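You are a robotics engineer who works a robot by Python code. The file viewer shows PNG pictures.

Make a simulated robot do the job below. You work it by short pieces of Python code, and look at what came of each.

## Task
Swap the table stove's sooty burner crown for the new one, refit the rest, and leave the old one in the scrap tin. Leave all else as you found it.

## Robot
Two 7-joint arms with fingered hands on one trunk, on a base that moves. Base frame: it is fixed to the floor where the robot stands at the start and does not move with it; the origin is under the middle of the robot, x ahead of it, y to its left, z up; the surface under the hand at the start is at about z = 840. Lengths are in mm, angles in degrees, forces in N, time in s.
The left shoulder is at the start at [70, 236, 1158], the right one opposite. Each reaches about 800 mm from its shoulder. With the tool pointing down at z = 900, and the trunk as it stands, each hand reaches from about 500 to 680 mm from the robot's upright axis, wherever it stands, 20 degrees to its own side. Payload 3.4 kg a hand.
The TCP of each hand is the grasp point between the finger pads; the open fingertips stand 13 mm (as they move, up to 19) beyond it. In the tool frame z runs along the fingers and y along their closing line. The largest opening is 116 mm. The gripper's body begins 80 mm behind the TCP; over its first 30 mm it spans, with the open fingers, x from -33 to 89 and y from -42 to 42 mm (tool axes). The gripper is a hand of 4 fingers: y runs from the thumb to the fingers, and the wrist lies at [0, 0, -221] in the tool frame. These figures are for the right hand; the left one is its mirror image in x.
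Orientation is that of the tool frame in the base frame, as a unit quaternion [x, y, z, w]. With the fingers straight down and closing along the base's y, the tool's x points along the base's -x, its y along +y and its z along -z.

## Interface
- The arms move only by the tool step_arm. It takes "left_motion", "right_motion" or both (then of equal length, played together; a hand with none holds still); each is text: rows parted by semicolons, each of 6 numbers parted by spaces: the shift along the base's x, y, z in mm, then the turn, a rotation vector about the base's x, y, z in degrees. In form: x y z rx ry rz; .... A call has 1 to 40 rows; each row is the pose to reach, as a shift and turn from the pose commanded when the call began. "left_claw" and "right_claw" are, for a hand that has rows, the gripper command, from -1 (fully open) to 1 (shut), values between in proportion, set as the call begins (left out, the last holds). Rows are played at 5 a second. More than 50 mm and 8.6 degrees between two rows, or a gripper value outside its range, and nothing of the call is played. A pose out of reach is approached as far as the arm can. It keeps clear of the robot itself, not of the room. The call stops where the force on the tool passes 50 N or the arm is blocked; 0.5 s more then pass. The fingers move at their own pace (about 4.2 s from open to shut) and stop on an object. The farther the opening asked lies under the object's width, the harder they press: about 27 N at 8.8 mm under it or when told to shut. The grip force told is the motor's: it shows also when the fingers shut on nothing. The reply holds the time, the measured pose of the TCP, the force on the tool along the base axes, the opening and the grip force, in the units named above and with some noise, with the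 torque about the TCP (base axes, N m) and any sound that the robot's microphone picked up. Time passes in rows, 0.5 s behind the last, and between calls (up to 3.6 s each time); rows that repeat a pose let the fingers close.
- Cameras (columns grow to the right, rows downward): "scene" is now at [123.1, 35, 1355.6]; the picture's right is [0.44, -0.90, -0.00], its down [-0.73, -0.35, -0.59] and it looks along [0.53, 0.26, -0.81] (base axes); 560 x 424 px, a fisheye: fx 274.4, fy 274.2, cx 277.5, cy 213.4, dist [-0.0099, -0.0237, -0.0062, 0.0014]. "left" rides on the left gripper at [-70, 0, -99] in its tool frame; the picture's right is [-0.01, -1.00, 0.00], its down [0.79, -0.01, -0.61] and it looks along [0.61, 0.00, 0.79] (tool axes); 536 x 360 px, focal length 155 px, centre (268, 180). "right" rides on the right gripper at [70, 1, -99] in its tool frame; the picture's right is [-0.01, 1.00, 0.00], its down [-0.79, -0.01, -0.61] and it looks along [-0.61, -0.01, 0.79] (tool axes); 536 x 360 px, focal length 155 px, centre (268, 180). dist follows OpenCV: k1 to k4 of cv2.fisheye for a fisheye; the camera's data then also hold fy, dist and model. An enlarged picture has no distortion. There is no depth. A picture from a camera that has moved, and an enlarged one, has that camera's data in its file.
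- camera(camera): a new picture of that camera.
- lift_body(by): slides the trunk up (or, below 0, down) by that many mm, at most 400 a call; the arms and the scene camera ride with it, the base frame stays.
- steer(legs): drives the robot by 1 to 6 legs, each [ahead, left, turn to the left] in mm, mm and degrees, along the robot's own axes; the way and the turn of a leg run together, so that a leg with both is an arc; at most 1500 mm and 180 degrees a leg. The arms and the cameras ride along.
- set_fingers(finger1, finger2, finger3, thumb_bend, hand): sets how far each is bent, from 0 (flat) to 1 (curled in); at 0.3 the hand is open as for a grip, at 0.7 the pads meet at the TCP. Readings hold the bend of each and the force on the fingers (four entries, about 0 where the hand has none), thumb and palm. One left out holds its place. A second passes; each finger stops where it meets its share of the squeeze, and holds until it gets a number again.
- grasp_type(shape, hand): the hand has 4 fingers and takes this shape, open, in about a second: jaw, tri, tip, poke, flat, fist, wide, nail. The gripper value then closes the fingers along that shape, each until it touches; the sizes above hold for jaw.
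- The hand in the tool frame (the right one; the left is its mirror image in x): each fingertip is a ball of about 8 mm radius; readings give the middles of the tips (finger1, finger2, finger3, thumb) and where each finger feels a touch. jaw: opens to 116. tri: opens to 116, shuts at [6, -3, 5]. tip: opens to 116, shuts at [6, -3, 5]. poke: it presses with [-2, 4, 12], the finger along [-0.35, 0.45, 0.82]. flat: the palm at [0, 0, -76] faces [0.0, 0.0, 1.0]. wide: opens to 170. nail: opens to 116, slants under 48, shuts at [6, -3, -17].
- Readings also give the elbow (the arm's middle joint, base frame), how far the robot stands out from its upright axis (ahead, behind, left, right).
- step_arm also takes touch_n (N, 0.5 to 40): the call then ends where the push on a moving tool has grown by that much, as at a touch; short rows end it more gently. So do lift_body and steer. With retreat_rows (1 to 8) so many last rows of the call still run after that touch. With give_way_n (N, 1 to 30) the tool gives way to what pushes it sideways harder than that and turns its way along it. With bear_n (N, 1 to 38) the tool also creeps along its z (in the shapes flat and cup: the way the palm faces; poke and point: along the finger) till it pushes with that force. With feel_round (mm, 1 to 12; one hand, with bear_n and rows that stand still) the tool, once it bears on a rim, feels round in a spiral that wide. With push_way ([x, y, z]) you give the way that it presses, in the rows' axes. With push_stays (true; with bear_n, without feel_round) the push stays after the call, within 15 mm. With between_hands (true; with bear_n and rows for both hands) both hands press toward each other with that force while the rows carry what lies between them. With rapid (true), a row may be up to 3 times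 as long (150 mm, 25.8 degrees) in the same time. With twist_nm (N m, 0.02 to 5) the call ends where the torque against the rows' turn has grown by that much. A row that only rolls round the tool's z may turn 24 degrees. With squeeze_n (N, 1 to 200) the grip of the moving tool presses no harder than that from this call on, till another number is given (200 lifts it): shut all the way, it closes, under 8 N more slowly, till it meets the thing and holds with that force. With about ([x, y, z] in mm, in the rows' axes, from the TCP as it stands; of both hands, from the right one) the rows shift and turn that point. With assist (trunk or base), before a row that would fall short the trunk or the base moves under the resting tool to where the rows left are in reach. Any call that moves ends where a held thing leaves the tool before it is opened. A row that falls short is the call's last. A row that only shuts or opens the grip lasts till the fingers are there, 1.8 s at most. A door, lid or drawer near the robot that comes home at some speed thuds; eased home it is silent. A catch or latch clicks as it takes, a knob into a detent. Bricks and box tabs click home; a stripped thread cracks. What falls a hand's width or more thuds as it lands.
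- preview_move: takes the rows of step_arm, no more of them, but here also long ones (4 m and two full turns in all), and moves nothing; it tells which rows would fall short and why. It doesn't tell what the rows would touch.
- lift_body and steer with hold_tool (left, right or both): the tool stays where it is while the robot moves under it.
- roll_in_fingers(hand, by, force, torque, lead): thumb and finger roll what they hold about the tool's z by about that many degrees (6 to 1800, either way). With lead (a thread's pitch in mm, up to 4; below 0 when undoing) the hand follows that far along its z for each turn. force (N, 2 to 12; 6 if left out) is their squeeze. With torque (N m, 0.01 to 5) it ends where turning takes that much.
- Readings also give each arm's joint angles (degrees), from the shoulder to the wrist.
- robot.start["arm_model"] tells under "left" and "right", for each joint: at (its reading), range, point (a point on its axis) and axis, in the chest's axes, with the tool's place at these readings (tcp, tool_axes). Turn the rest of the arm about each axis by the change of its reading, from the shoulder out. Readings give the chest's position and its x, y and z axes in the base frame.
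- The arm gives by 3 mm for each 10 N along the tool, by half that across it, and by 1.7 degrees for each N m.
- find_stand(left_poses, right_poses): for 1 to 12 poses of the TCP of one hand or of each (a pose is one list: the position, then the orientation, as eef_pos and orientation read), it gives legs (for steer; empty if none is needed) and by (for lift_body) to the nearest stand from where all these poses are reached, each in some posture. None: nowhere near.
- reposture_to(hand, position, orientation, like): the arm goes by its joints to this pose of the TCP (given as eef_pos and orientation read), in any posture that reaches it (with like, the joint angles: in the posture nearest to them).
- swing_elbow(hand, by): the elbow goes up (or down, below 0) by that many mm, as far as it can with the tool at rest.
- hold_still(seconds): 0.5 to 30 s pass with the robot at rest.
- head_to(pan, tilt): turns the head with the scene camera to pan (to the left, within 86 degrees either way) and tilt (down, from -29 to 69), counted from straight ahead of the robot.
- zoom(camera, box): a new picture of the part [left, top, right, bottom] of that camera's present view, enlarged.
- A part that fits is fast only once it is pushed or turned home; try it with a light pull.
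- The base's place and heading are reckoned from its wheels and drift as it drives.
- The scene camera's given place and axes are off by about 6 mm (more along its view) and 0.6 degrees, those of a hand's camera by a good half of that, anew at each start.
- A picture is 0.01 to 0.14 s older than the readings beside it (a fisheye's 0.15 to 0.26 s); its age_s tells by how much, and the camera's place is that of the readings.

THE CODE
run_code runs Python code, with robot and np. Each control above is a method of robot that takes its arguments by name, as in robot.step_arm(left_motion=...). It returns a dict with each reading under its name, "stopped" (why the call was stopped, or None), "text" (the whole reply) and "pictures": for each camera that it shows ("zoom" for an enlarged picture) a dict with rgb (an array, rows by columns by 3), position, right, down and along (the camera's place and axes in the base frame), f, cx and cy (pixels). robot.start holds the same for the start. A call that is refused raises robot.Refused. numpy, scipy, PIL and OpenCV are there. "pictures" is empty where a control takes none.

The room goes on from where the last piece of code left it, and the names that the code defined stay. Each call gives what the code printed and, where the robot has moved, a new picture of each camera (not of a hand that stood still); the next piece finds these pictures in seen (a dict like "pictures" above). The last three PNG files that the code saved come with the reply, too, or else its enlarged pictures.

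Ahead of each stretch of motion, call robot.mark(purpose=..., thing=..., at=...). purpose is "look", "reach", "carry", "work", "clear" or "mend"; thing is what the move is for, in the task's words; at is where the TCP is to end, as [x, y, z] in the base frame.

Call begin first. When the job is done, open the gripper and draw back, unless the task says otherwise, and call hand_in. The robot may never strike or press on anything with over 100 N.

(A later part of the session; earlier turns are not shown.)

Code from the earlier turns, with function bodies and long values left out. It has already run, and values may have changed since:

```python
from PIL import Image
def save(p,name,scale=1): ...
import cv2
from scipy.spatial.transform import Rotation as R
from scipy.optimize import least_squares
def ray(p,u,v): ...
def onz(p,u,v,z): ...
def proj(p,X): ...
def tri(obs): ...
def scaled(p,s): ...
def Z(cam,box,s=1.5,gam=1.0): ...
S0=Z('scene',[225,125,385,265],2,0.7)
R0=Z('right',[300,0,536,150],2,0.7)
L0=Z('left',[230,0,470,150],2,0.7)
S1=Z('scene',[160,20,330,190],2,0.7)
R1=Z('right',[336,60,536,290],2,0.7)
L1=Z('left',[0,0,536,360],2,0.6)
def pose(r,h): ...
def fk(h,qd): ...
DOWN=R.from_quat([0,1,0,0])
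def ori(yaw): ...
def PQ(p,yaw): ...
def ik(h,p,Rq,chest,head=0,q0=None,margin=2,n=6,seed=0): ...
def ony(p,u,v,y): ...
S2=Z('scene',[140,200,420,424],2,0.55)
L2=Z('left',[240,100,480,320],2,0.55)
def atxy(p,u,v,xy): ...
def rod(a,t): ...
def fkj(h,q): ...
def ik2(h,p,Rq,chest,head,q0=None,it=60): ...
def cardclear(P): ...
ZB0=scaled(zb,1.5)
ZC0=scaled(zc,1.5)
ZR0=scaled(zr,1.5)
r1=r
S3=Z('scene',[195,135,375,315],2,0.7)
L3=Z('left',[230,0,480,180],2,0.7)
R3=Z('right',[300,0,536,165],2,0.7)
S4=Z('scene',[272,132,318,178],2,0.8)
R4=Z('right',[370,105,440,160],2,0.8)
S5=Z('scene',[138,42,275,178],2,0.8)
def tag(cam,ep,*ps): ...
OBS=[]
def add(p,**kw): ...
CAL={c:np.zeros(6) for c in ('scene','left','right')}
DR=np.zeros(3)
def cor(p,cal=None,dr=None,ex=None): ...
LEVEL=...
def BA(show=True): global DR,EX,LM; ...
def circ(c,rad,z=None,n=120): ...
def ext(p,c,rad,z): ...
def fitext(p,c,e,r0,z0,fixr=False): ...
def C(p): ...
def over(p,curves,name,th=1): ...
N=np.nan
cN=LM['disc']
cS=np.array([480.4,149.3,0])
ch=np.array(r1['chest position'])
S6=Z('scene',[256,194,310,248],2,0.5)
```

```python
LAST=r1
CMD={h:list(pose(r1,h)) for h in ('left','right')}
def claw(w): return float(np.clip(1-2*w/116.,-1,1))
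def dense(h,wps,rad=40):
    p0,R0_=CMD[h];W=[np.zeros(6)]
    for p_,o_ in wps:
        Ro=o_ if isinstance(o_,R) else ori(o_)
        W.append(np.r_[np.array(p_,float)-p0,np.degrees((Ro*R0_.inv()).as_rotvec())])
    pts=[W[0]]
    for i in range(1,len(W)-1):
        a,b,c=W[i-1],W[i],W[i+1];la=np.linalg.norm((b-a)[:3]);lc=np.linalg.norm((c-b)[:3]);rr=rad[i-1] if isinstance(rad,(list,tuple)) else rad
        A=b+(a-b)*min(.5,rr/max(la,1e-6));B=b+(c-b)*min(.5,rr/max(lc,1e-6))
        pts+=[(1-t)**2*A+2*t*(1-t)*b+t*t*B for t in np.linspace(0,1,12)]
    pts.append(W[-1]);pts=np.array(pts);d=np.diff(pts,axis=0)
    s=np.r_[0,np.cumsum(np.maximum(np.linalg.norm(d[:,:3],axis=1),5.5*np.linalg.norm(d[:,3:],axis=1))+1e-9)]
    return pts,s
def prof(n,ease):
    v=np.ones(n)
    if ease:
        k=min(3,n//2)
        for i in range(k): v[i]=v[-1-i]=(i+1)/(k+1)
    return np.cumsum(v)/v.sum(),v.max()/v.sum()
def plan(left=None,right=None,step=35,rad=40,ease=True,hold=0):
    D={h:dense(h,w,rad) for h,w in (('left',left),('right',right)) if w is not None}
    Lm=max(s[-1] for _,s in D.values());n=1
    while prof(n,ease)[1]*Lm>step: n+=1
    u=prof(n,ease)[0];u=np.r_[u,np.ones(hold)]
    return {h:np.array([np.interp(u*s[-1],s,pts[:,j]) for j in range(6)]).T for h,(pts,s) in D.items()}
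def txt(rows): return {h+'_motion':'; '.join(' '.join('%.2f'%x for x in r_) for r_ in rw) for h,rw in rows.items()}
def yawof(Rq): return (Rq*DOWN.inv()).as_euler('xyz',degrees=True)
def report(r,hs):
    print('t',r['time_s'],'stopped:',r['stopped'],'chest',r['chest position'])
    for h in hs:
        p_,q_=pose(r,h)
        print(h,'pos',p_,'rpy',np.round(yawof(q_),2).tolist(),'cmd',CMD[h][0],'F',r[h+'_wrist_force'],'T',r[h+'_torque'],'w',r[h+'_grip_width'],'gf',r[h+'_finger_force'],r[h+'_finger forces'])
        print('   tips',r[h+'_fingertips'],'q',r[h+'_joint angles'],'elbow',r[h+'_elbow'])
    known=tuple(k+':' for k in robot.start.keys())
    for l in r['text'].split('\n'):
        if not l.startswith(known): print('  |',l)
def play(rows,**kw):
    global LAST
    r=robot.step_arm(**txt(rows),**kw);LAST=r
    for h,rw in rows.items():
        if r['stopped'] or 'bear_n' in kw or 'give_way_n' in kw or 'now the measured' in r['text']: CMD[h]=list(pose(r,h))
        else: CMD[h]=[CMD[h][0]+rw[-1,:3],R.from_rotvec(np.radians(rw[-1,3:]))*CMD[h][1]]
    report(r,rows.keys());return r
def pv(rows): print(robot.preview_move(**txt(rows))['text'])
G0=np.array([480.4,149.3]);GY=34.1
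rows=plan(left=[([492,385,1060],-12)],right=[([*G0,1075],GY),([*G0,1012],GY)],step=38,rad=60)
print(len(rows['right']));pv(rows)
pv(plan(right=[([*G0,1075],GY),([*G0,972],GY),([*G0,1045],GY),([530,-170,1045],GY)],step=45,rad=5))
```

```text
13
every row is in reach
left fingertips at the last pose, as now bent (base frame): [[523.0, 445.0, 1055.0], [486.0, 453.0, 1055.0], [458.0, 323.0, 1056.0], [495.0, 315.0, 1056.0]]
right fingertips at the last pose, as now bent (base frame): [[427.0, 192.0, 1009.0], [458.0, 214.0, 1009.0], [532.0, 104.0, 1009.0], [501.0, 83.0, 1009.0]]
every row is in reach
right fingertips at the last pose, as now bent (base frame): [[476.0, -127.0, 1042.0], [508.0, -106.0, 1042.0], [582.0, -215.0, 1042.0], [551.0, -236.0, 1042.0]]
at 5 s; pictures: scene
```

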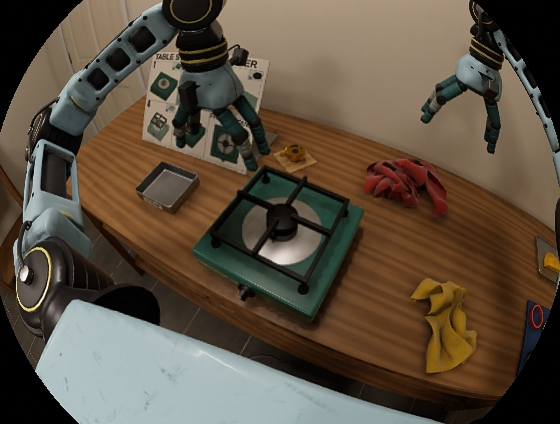

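```python
def both(a,b,delay=0):
    (ha,ra),=a.items();(hb,rb),=b.items()
    rb=np.vstack([np.zeros((delay,6)),rb]);n=max(len(ra),len(rb))
    pad=lambda x:np.vstack([x]+[x[-1:]]*(n-len(x)))
    return {ha:pad(ra),hb:pad(rb)}
rows=both(plan(right=[([*G0,1075],GY),([*G0,1012],GY)],step=38,rad=60),plan(left=[([492,385,1060],-12)],step=25))
robot.mark(purpose='reach',thing='pan support',at=[480,149,973])
r2=play(rows,right_claw=claw(80),left_claw=claw(70))
R5=Z('right',[110,0,426,212],2,0.7);tag('right',2,R5);save(R5,'z1.png')
S7=Z('scene',[195,135,375,315],2,0.7);tag('scene',2,S7);save(S7,'z2.png')
L5=Z('left',[150,0,536,200],2,0.7);tag('left',2,L5);save(L5,'z3.png')
```

```text
t 8.9 stopped: None chest [86.2, 45.2, 1157.8]
right pos [ 477.5  148.5 1013.3] rpy [-0.11, 0.03, 34.08] cmd [ 480.4  149.3 1012. ] F [0.5, 1.2, 0.0] T [0.01, 0.03, 0.0] w 80.8 gf 0.0 [0.1, 0.0, 0.1, 0.0, 0.0, 0.0]
   tips [[19.3, 48.6, 4.7], [-19.4, 47.8, 4.9], [-19.1, -47.8, 5.6], [18.9, -48.1, 5.1]] q [104.5, -12.8, -90.2, 72.2, -75.7, 91.0, 133.6] elbow [383.2, -143.7, 1222.7]
left pos [ 491.3  383.6 1060.4] rpy [-0.13, 0.1, -12.05] cmd [ 492.  385. 1060.] F [-0.2, -0.9, 0.3] T [0.02, 0.02, 0.01] w 70.3 gf 0.0 [0.0, 0.0, 0.1, 0.0, 0.0, 0.1]
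   tips [[-19.1, 43.1, 3.9], [18.9, 42.8, 4.3], [19.3, -43.0, 4.8], [-19.3, -43.4, 4.4]] q [91.0, 88.6, -67.2, 117.6, 101.5, -110.9, 116.4] elbow [249.4, 536.4, 1172.1]
  | left joints allow a turn about the tool's z of: [280.0, -50.0]
  | right joints allow a turn about the tool's z of: [40.0, -300.0]
  | stops so far: 1
at 9 s; pictures: scene, right, left, z1.png, z2.png, z3.png
```

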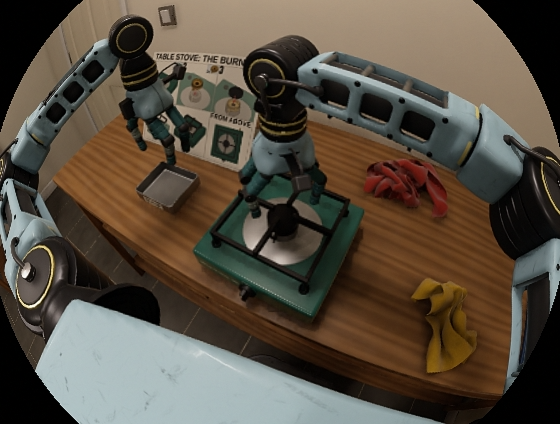

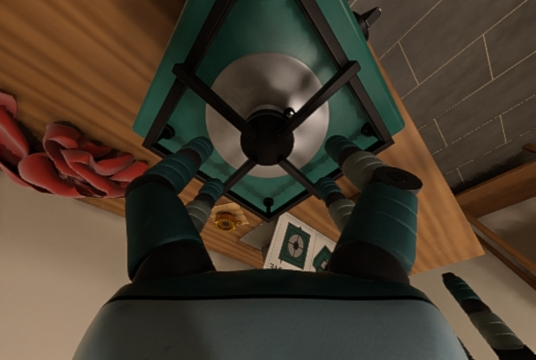

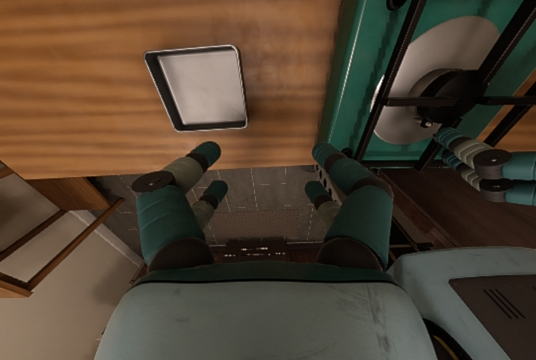

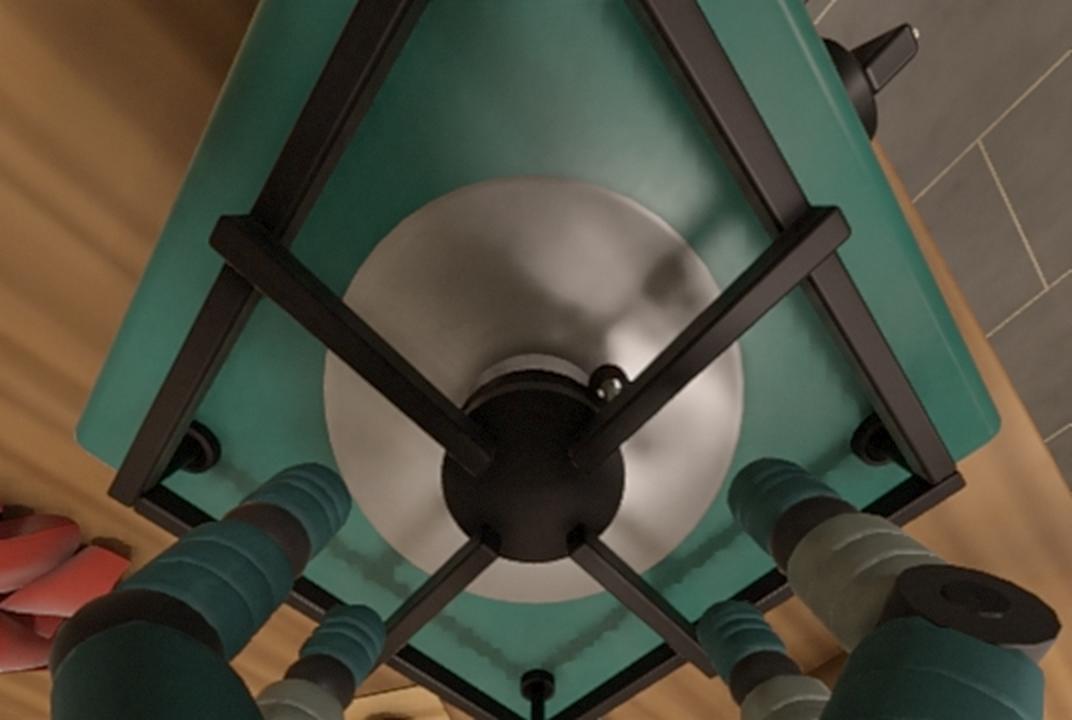

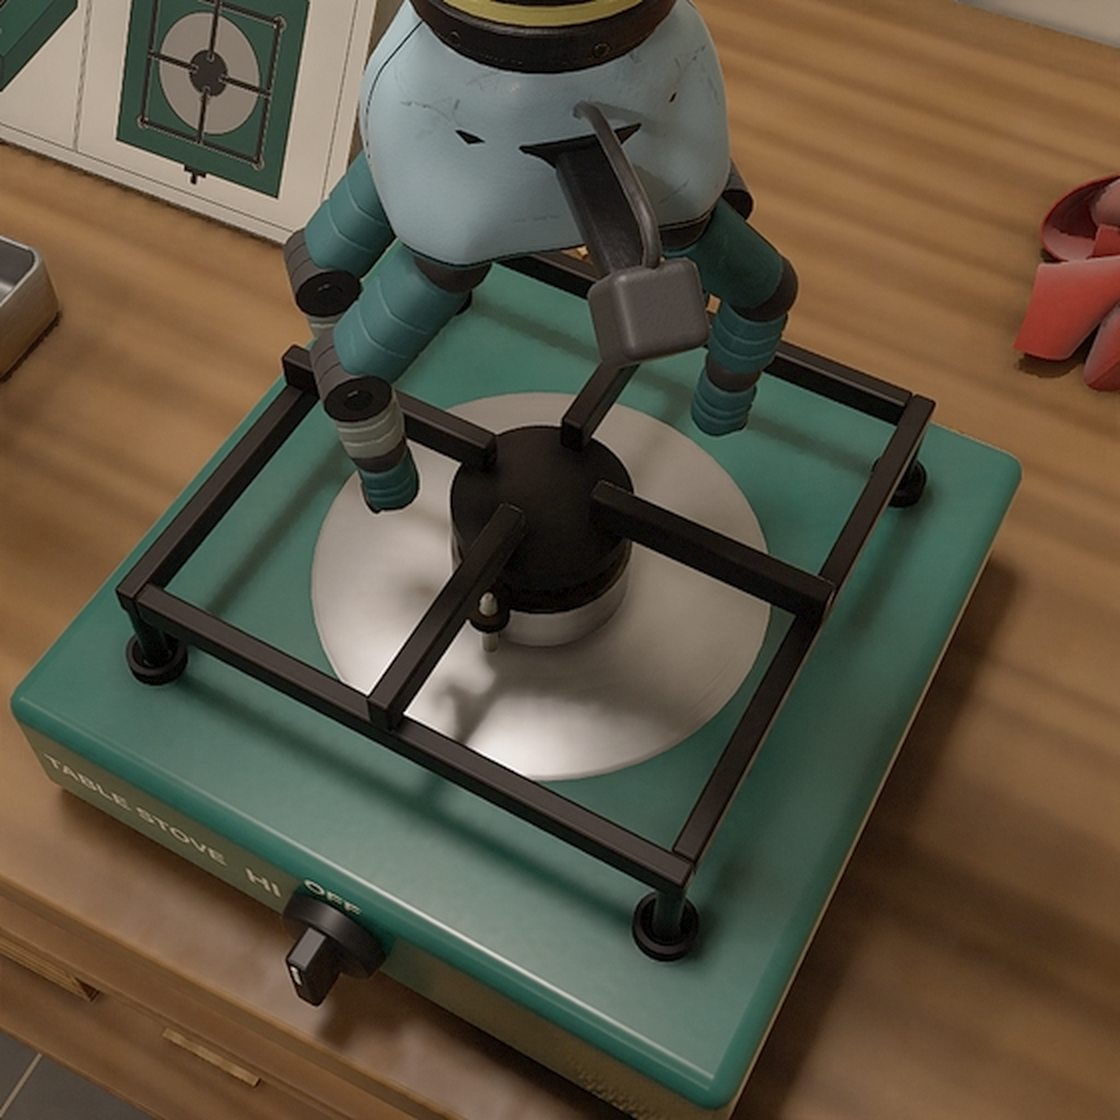

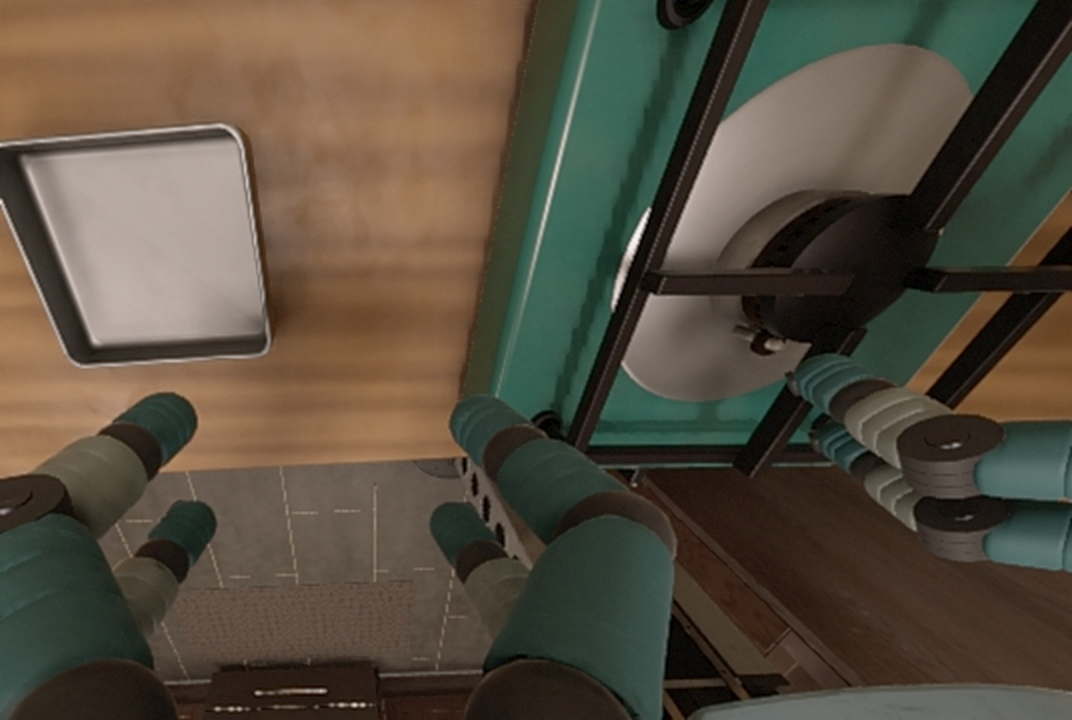

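```python
def grate(c,yaw,ztop=971.4):
    Rz=rod([0,0,1],np.radians(yaw));out=[]
    T=lambda P:np.array(P,float)@Rz.T+[c[0],c[1],ztop]
    for k in range(4):
        Rk=rod([0,0,1],k*np.pi/2)
        out.append(T(np.array([[18.8,-3.5,0],[95,-3.5,0],[95,3.5,0],[18.8,3.5,0],[18.8,-3.5,0]])@Rk.T))
    out.append(T([[95,95,-14.2],[95,-95,-14.2],[-95,-95,-14.2],[-95,95,-14.2],[95,95,-14.2]]))
    return out
def br(p,g):
    q=dict(p);q['rgb']=(255*(p['rgb']/255.)**g).astype(np.uint8);return q
over(br(C(R5),.7),grate(G0,-10.9)+[circ(cS,29.3,953),LM['ign'][None]],'z1.png')
over(br(C(L5),.7),grate(G0,-10.9)+[circ(cS,29.3,953),LM['ign'][None]],'z2.png')
rr=robot.camera(camera='right');print(rr['text'][:1500])
```

```text
taken
at 9 s; pictures: z1.png, z2.png
```

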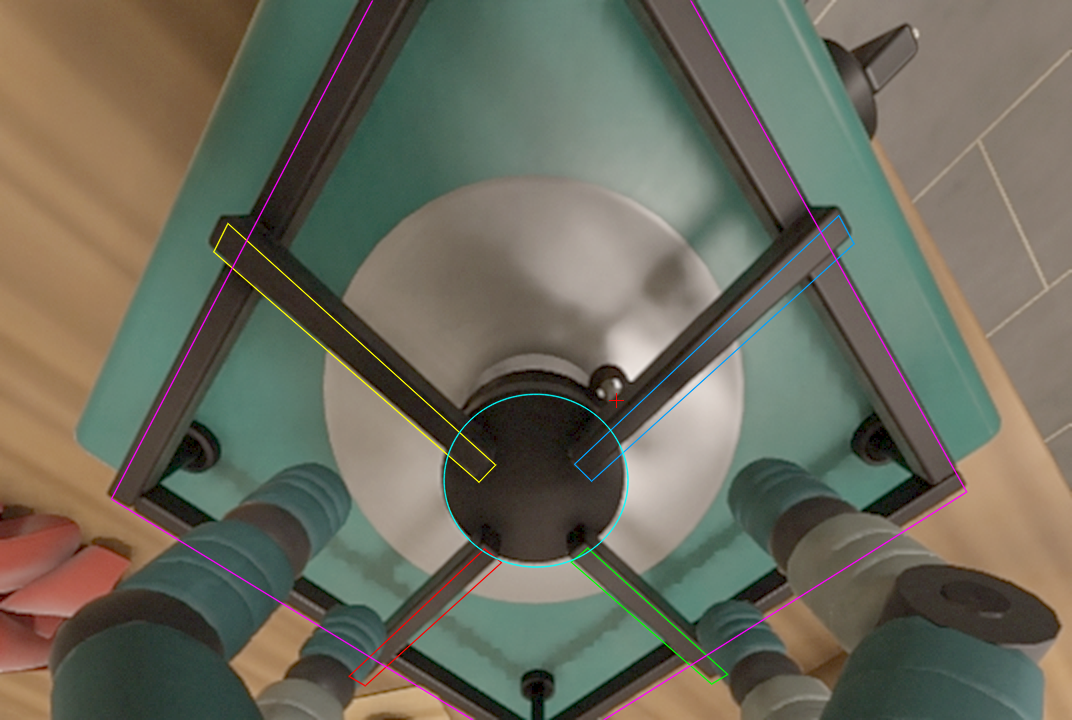

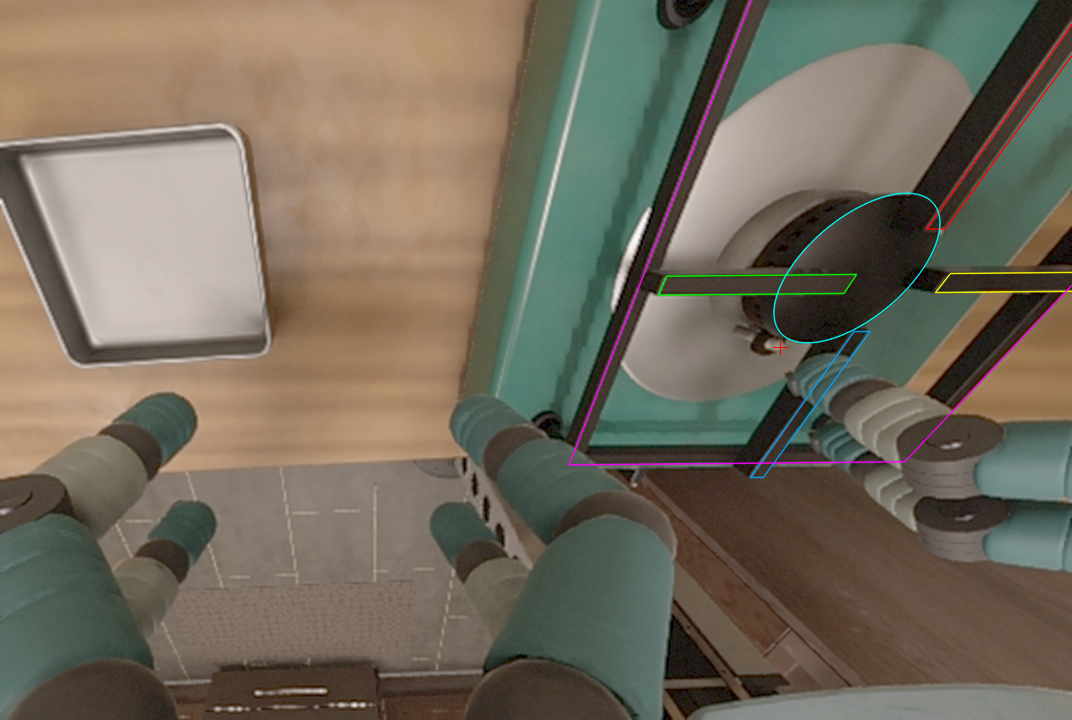

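```python
add(R5,right_out=(217,235,3),right_in=(484,468,3),front_out=(844,220,2),front_in=(579,465,3),BR=(108,494,2),FL=(964,481,2),back_in=(490,549,3),left_in=(579,548,3),ign=(611,391,4),cupBL=(537,684,3),cupBR=(196,449,4),cupFL=(876,441,4))
add(L5,left_out=(662,284,2),left_in=(848,284,2),right_in=(940,281,2),back_in=(932,230,2),front_in=(860,329,3),front_out=(755,475,2),ign=(777,345,3),tinBR=(236,128,3),tinFR=(266,353,3),tinFL=(76,363,3))
BA(False)
G0=np.mean([LM[k] for k in LEVEL[1]],0);print(G0,LM['ign'],LM['disc'],LM['lug'],LM['matF'],LM['tinBR'],LM['tinFR'],LM['tinFL'])
d1=LM['back_out']-LM['front_out'];d2=LM['left_out']-LM['right_out']
print(np.degrees(np.arctan2(d1[1],d1[0])),np.degrees(np.arctan2(d2[1],d2[0]))-90)
print(rr['pictures']['right']['position'],R5['position'],r2['pictures']['right']['position'],{k:np.round(v,2).tolist() for k,v in EX.items()})
```

```text
chi2 117.23602276750823 n 180
{'scene': array([ 0.48,  3.68, -1.09,  0.15, -0.43,  0.15]), 'left': array([ 0.71, -0.32, -2.56,  0.19,  0.27, -0.12]), 'right': array([ 0.12,  1.01,  2.26, -0.26, -0.17,  0.07])} [-0.78 -0.28  0.06] 
sd [1.65 1.66 1.87 0.14 0.17 0.14 1.58 1.58 1.75 0.17 0.14 0.15 1.11 1.44 1.7  0.15 0.12 0.13 0.59 0.83 0.09]
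[481.3 148.5 970.6] [447.1 155.4 941.1] [754.8 201.3 867.5] [737.4 231.  865. ] [691.8 196.8 842.5] [588.4 409.2 875.8] [475.3 426.8 870.3] [494.  554.6 877.2]
-10.806012783747398 -10.569138246262284
Traceback (most recent call last):
  File "code20", line 8, in <module>
    print(rr['pictures']['right']['position'],R5['position'],r2['pictures']['right']['position'],{k:np.round(v,2).tolist() for k,v in EX.items()})
                                                             ~~~~~~~~~~~~~~^^^^^^^^^
KeyError: 'right'
at 9 s; pictures: none, as the robot has not moved
```

```python
print(rr['pictures']['right']['position'],R5['position'],seen['right']['position'])
G0=G0[:2];GY=34.3
err=CMD['right'][0]-pose(r2,'right')[0]
r3=play(plan(right=[(np.r_[G0,968]+0.7*err,GY)],step=14))
```

```text
[ 420.1  109.3 1111.4] [ 420.1  109.3 1111.4] [ 420.1  109.3 1111.4]
t 10.6 stopped: None chest [86.3, 45.3, 1157.8]
right pos [481.6 147.9 970.1] rpy [-0.08, 0.14, 34.19] cmd [483.4 149.1 967.1] F [-0.2, -0.5, 0.9] T [0.01, -0.03, 0.03] w 80.8 gf 0.0 [0.0, 0.0, 0.0, 0.0, 0.0, 0.0]
   tips [[19.3, 48.6, 4.7], [-19.4, 47.8, 4.9], [-19.1, -47.8, 5.6], [18.9, -48.1, 5.1]] q [100.5, -12.9, -94.2, 72.9, -78.4, 86.8, 133.6] elbow [387.0, -144.4, 1202.8]
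  | right joints allow a turn about the tool's z of: [40.0, -300.0]
  | stops so far: 1
at 11 s; pictures: scene, right
```

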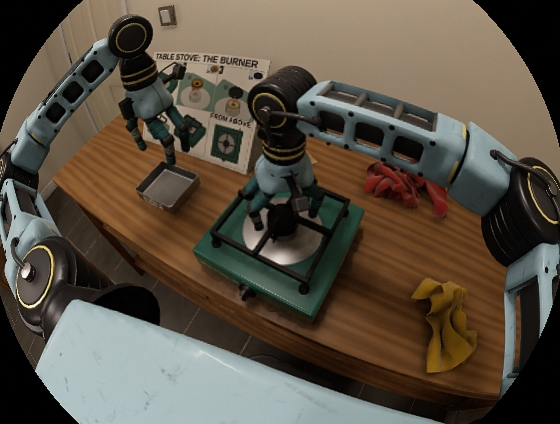

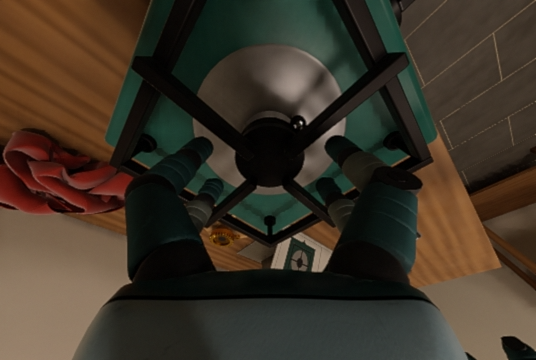

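```python
def rel(h,lst): return {h:np.array([list(x)+[0]*(6-len(x)) for x in lst],float)}
r4=play(rel('right',[[0,.3,-1.2],[0,.5,-2.2],[0,.5,-2.2],[0,.5,-2.2],[0,.5,-2.2],[0,.5,-2.2],[0,.5,-2.2]]),right_claw=claw(43))
R6=Z('right',[90,0,446,250],2,0.55);tag('right',3,R6);save(R6,'z1.png')
L6=Z('left',[360,30,536,170],2,0.55);tag('left',2,L6);save(L6,'z2.png')
S8=Z('scene',[195,135,375,315],2,0.7);tag('scene',2,S8);save(S8,'z3.png')
```

```text
t 12.6 stopped: None chest [86.0, 45.5, 1157.8]
right pos [482.8 147.7 966.9] rpy [-0.11, 0.03, 34.19] cmd [483.4 149.6 964.9] F [-1.8, 0.6, 0.3] T [0.02, 0.01, 0.02] w 47.6 gf 13.6 [11.7, 13.5, 12.8, 0.1, 11.3, 0.0]
   tips [[19.2, 31.0, 4.5], [-18.8, 31.7, 5.2], [-19.1, -31.8, 3.5], [18.4, -29.5, 3.9]] q [100.2, -13.0, -94.5, 72.8, -78.6, 86.4, 133.5] elbow [386.2, -145.3, 1204.3]
  | left_mean force: [-0.12, 0.06, -0.01]
  | right_mean force: [-1.33, 0.36, 0.12]
  | right_touch: [[22.1, 28.1, 4.3], [-22.3, 29.5, 4.9], [-21.6, -28.4, 3.5], [22.3, -25.2, 4.2]]
  | right joints allow a turn about the tool's z of: [40.0, -300.0]
  | stops so far: 1
at 13 s; pictures: scene, right, z1.png, z2.png, z3.png
```

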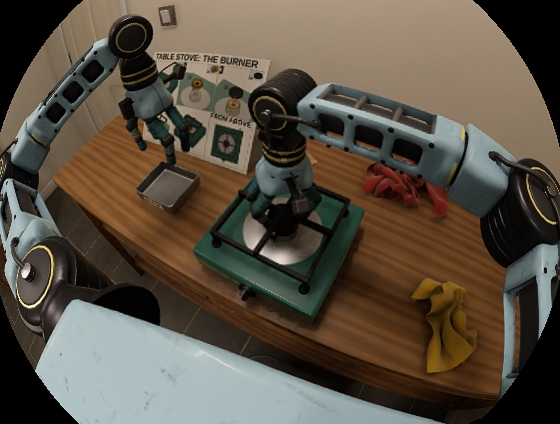

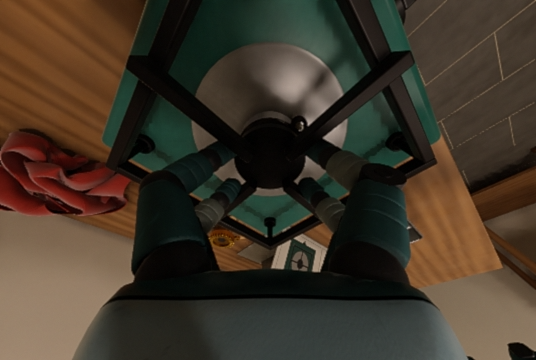

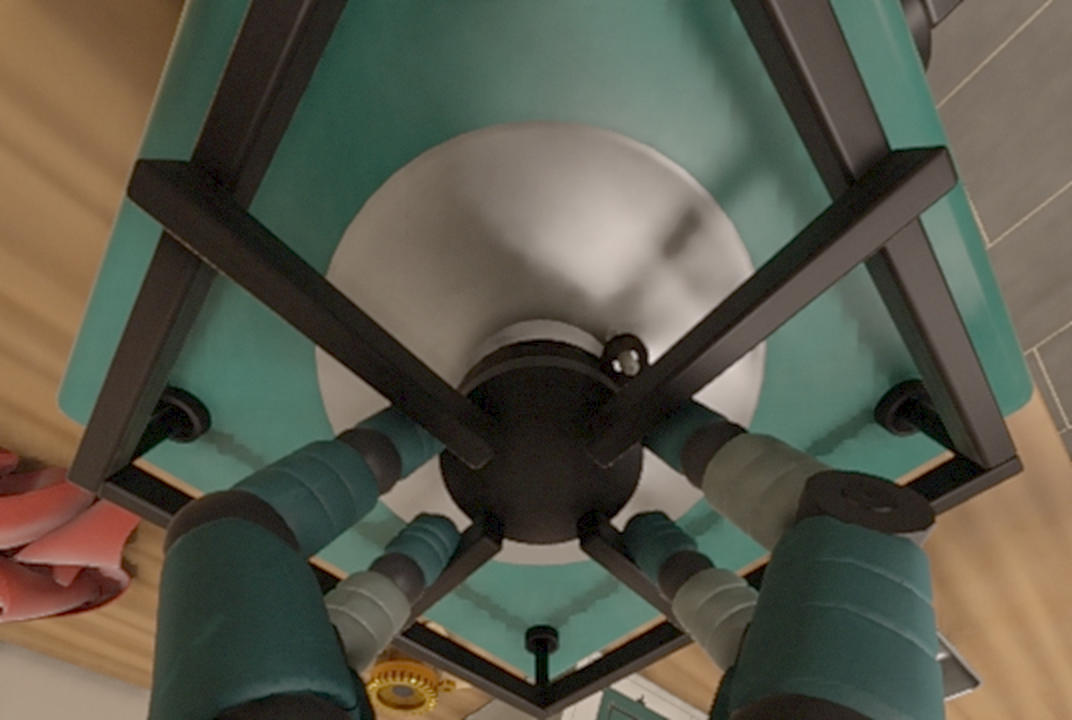

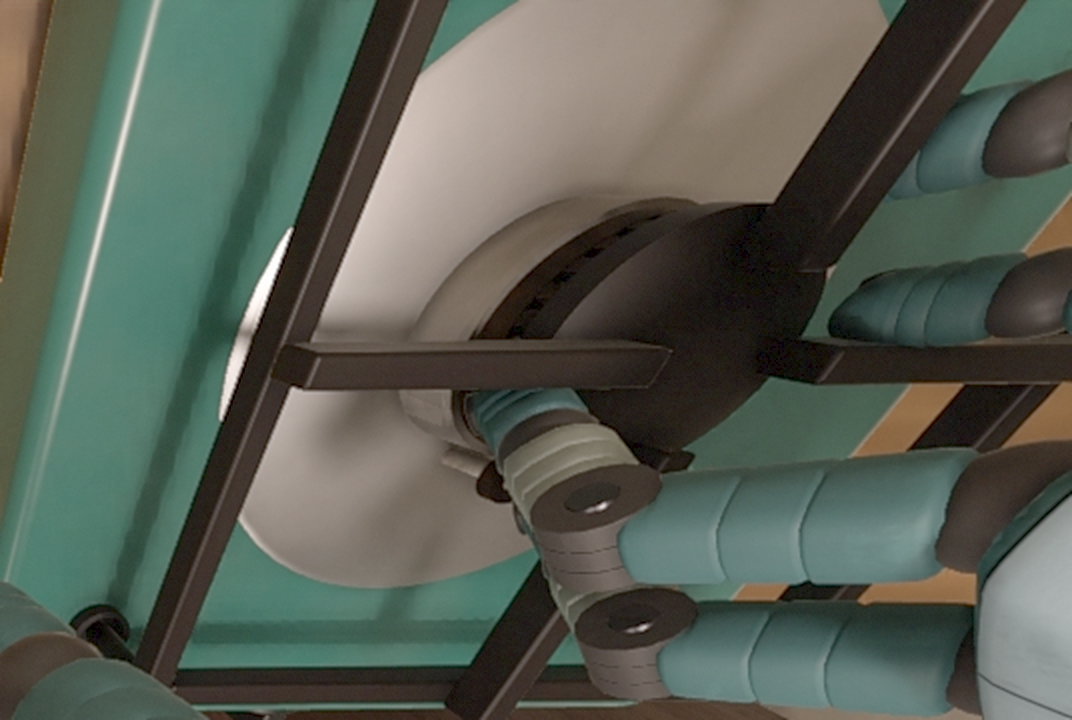

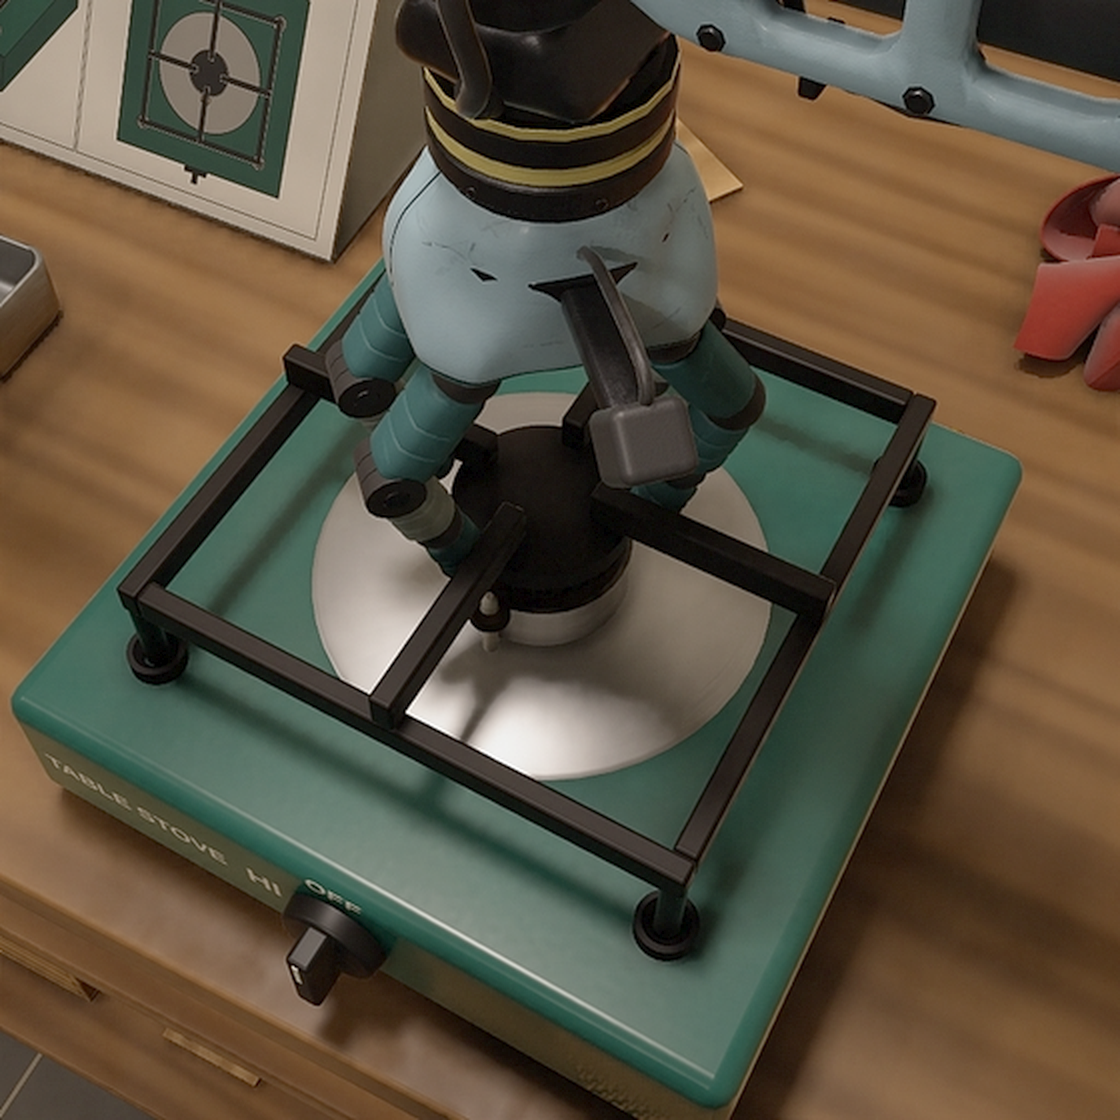

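```python
GRASP_G=pose(r4,'right');GRASP_Gc=[CMD['right'][0].copy(),CMD['right'][1]]
robot.mark(purpose='carry',thing='pan support',at=[540,-140,1040])
r5=play(rel('right',[[-.5,0,z] for z in (3,8,15,26,40,52,60)]))
R7=Z('right',[90,0,446,250],2,0.55);tag('right',4,R7);save(R7,'z1.png')
```

```text
t 14.5 stopped: None chest [86.2, 45.4, 1158.5]
right pos [ 481.7  147.9 1025.5] rpy [-0.08, 0.14, 34.19] cmd [ 482.9  149.6 1024.9] F [-0.3, -0.2, -7.8] T [0.01, 0.02, -0.01] w 47.4 gf 14.6 [11.5, 12.9, 13.2, 0.0, 11.9, 0.0]
   tips [[19.2, 31.0, 4.5], [-18.4, 31.6, 4.1], [-19.1, -31.8, 3.5], [18.4, -29.5, 3.9]] q [105.7, -13.1, -89.2, 70.5, -74.8, 92.4, 132.5] elbow [384.4, -140.4, 1226.0]
  | right_touch: [[21.8, 27.8, 4.3], [-21.3, 27.8, 4.6], [-21.7, -27.8, 4.5], [21.8, -26.9, 4.0]]
  | right joints allow a turn about the tool's z of: [40.0, -300.0]
  | stops so far: 1
at 15 s; pictures: scene, right, z1.png
```

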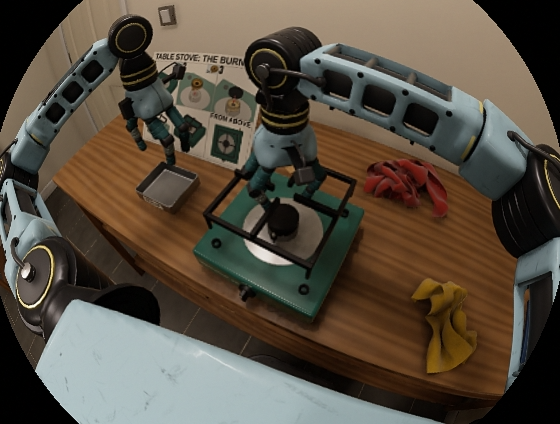

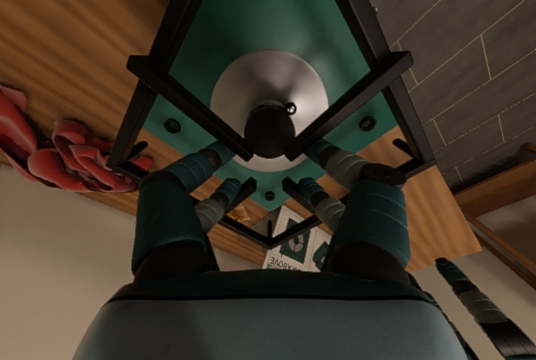

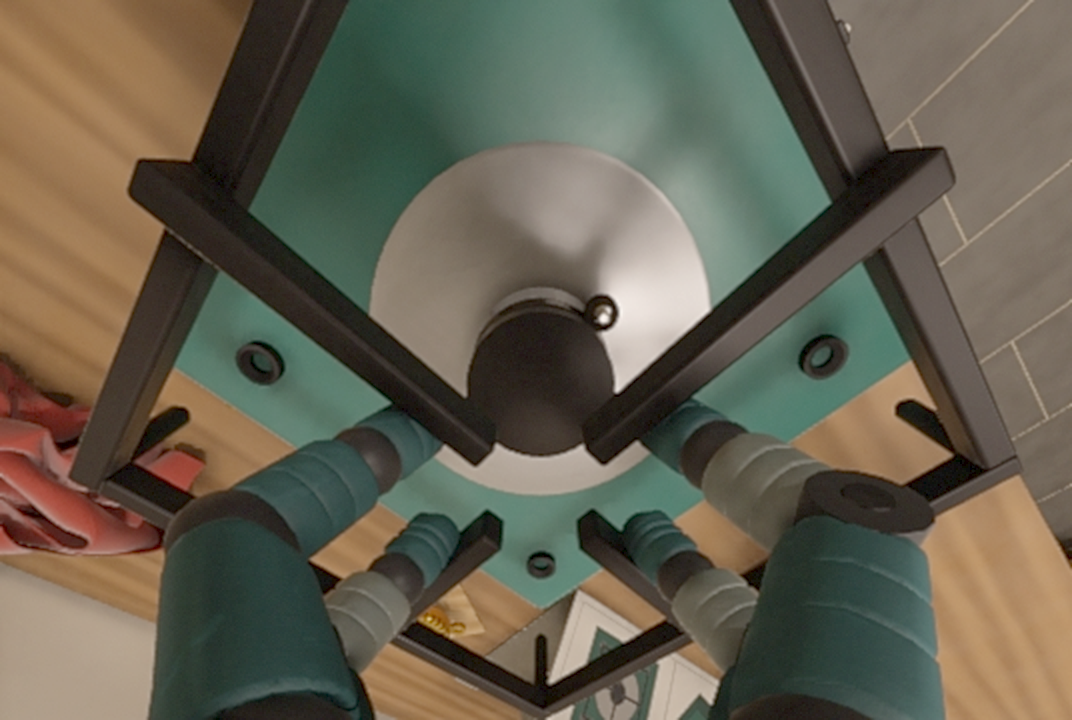

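```python
B0=np.array([481.3,148.5]);BY=-11.4
rows=both(plan(right=[([550,-118,1038],10)],step=30),plan(left=[([*B0,1030],BY),([*B0,985],BY)],step=32,rad=40),delay=5)
pv(rows)
robot.mark(purpose='carry',thing='pan support',at=[550,-118,1038])
r6=play(rows)
L7=Z('left',[170,60,370,220],2,0.6);tag('left',5,L7);save(L7,'z1.png')
S9=Z('scene',[240,170,325,255],2,0.6);tag('scene',5,S9);save(S9,'z2.png')
R8=Z('right',[416,20,536,130],2,0.6);tag('right',5,R8);save(R8,'z3.png')
```

```text
every row is in reach
left fingertips at the last pose, as now bent (base frame): [[507.0, 186.0, 981.0], [470.0, 193.0, 981.0], [453.0, 109.0, 981.0], [490.0, 102.0, 980.0]]
right fingertips at the last pose, as now bent (base frame): [[525.0, -92.0, 1036.0], [562.0, -84.0, 1036.0], [574.0, -147.0, 1036.0], [537.0, -152.0, 1036.0]]
t 19.4 stopped: None chest [87.0, 42.4, 1158.1]
right pos [ 548.3 -117.2 1040.5] rpy [0.0, 0.0, 10.33] cmd [ 550. -118. 1038.] F [-0.6, -1.2, -8.8] T [0.01, 0.0, -0.03] w 47.4 gf 13.2 [11.5, 13.1, 13.3, 0.0, 11.8, 0.1]
   tips [[19.2, 31.0, 4.5], [-18.4, 31.6, 4.1], [-19.1, -31.8, 3.5], [18.4, -29.5, 3.9]] q [106.2, 31.0, -92.0, 91.9, -76.0, 95.7, 133.7] elbow [346.8, -345.3, 1227.7]
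left pos [478.3 147.3 984.2] rpy [-0.23, -0.02, -11.59] cmd [481.3 148.5 985. ] F [0.1, -0.2, 0.1] T [-0.01, 0.02, 0.02] w 70.2 gf 0.1 [0.0, 0.0, 0.0, 0.1, 0.0, 0.0]
   tips [[-19.1, 43.1, 3.9], [18.9, 42.8, 4.3], [19.3, -43.0, 4.8], [-19.3, -43.4, 4.4]] q [89.2, 51.7, -79.3, 124.6, 95.2, -98.3, 159.2] elbow [399.4, 442.6, 1160.3]
  | right_touch: [[22.0, 26.7, 3.8], [-21.7, 28.2, 4.2], [-21.5, -28.0, 3.9], [22.0, -27.2, 3.9]]
  | left joints allow a turn about the tool's z of: [330.0, -10.0]
  | right joints allow a turn about the tool's z of: [40.0, -300.0]
  | stops so far: 1
at 19 s; pictures: scene, right, left, z1.png, z2.png, z3.png
```

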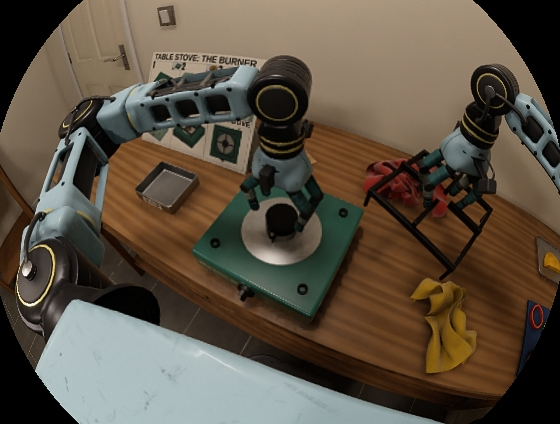

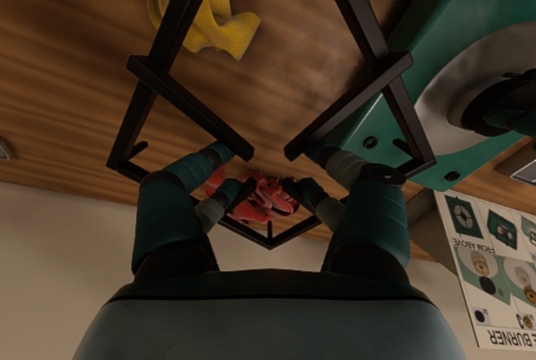

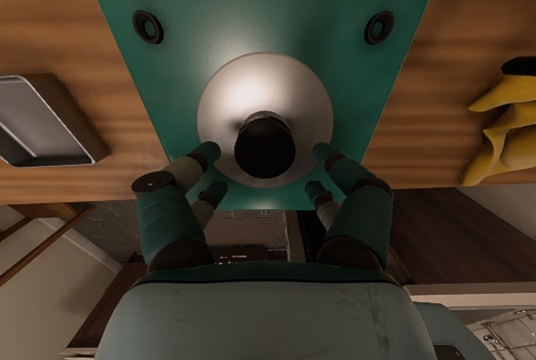

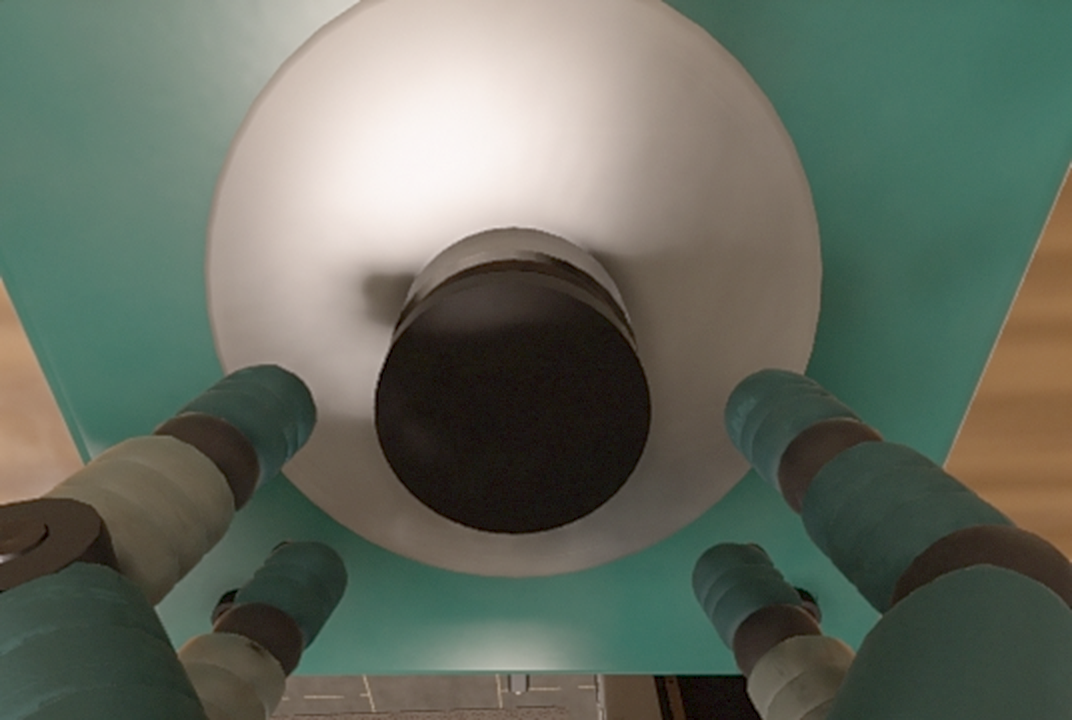

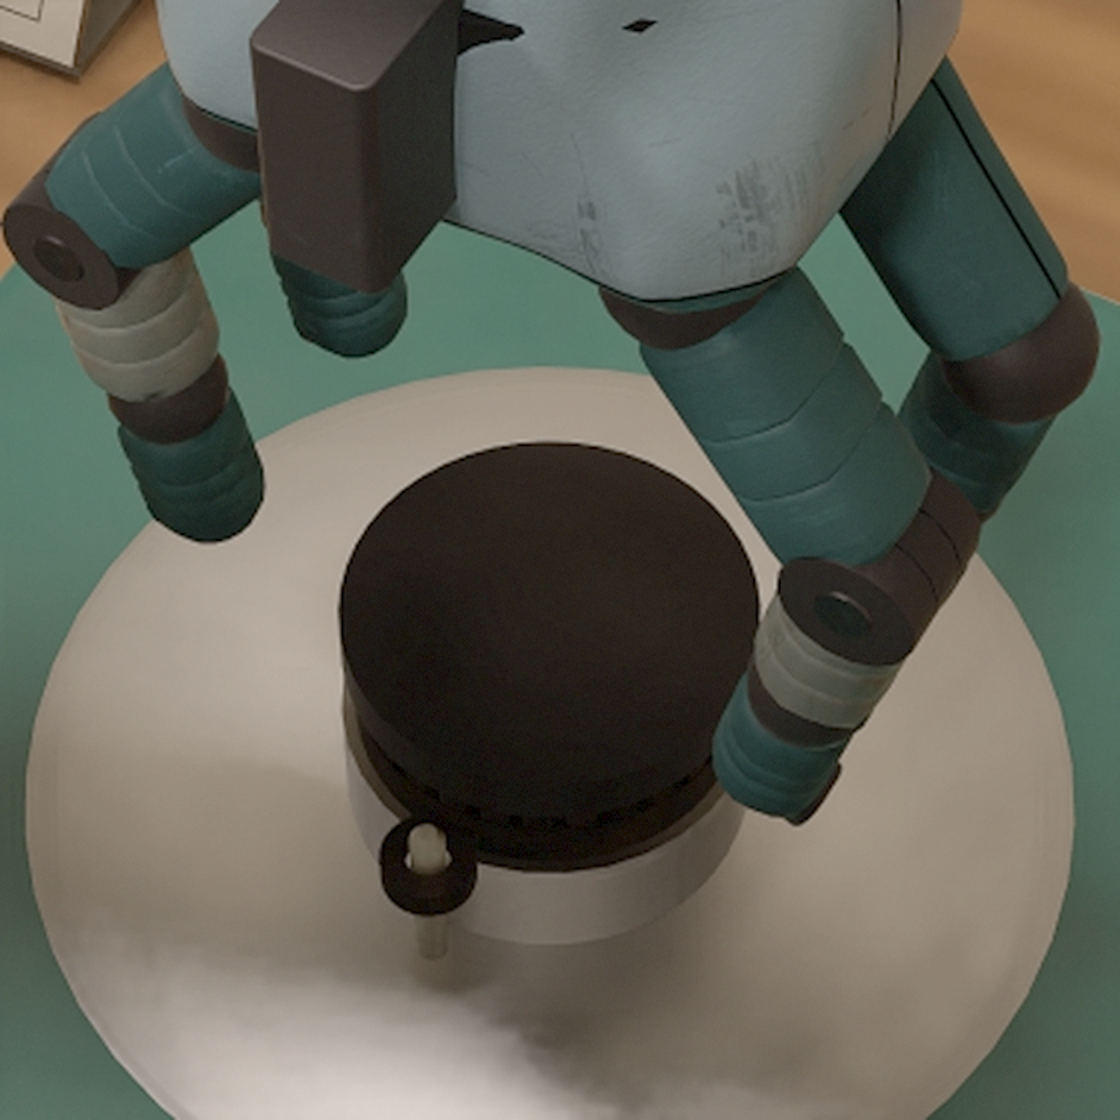

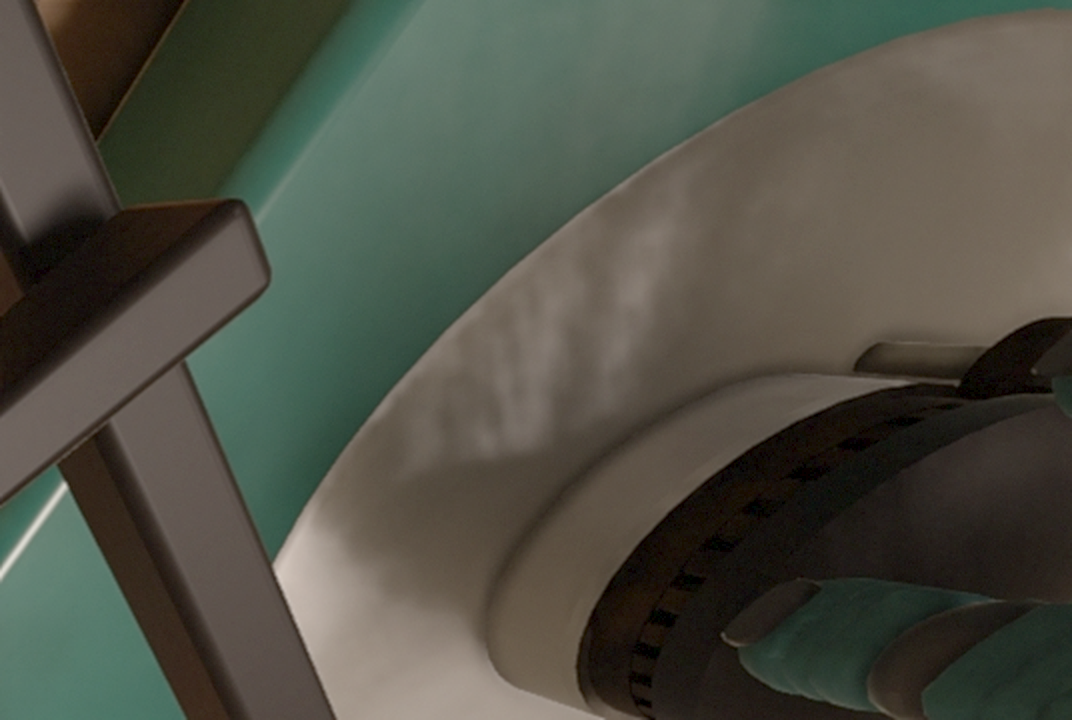

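```python
def sph(p,c,rad):
    d=np.array(c)-p['position'];d/=np.linalg.norm(d);a=np.cross(d,[0.3,0.1,1]);a/=np.linalg.norm(a);b=np.cross(d,a)
    t=np.linspace(0,2*np.pi,50);return c+rad*(np.outer(np.cos(t),a)+np.outer(np.sin(t),b))
def tips(r,h):
    p_,q_=pose(r,h);return p_+q_.apply(r[h+'_fingertips'])
def fitc(p,e,c0,r0,z0,free='xyz'):
    e=np.array(e,float);m=~np.isnan(e)
    if free=='xyz': s=least_squares(lambda x:(ext(p,x[:2],r0,x[2])-e)[m],[c0[0],c0[1],z0])
    elif free=='xyr': s=least_squares(lambda x:(ext(p,x[:2],x[2],z0)-e)[m],[c0[0],c0[1],r0])
    else: s=least_squares(lambda x:(ext(p,x[:2],r0,z0)-e)[m],[c0[0],c0[1]])
    return s.x,s.fun
L8=Z('left',[110,0,426,212],2,0.6);tag('left',5,L8)
p=C(L8);over(p,[circ(B0,29.3,952.2),circ(B0,77.8,911.5)]+[sph(p,t,8) for t in tips(r6,'left')]+[LM[k][None] for k in LEVEL[2]],'z1.png')
p=C(S9);over(p,[circ(B0,29.3,952.2),circ(B0,77.8,911.5)]+[sph(p,t,8) for t in tips(r6,'left')]+[LM['ign'][None],circ(B0,29.3,944.2),circ(B0,27.7,929.5)],'z2.png')
p=C(R8);over(p,[circ(B0,29.3,952.2),circ(B0,77.8,911.5)]+[sph(p,t,8) for t in tips(r6,'left')]+[LM['ign'][None],circ(B0,29.3,944.2),circ(B0,27.7,929.5)],'z3.png')
print(fitc(C(L7),[375,651,270,534],B0,29.3,952),fitc(C(L7),[375,651,270,534],B0,29.3,952.2,'xyr'),fitc(C(L7),[206,821,N,577],B0,77.8,911.5))
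print(fitc(C(S9),[339,759,441,794],B0,29.3,952.2,'xyr'))
```

```text
(array([483.5, 147.8, 954.7]), array([-3.2,  3.2,  3.1, -4. ])) (array([482.2, 148.1,  29.9]), array([-3.2,  3.2,  3.1, -4. ])) (array([480.5, 148.4, 910.9]), array([0., 0., 0.]))
(array([480.6, 148.6,  29.6]), array([-2.8,  2.8,  3.5, -3.3]))
at 19 s; pictures: z1.png, z2.png, z3.png
```

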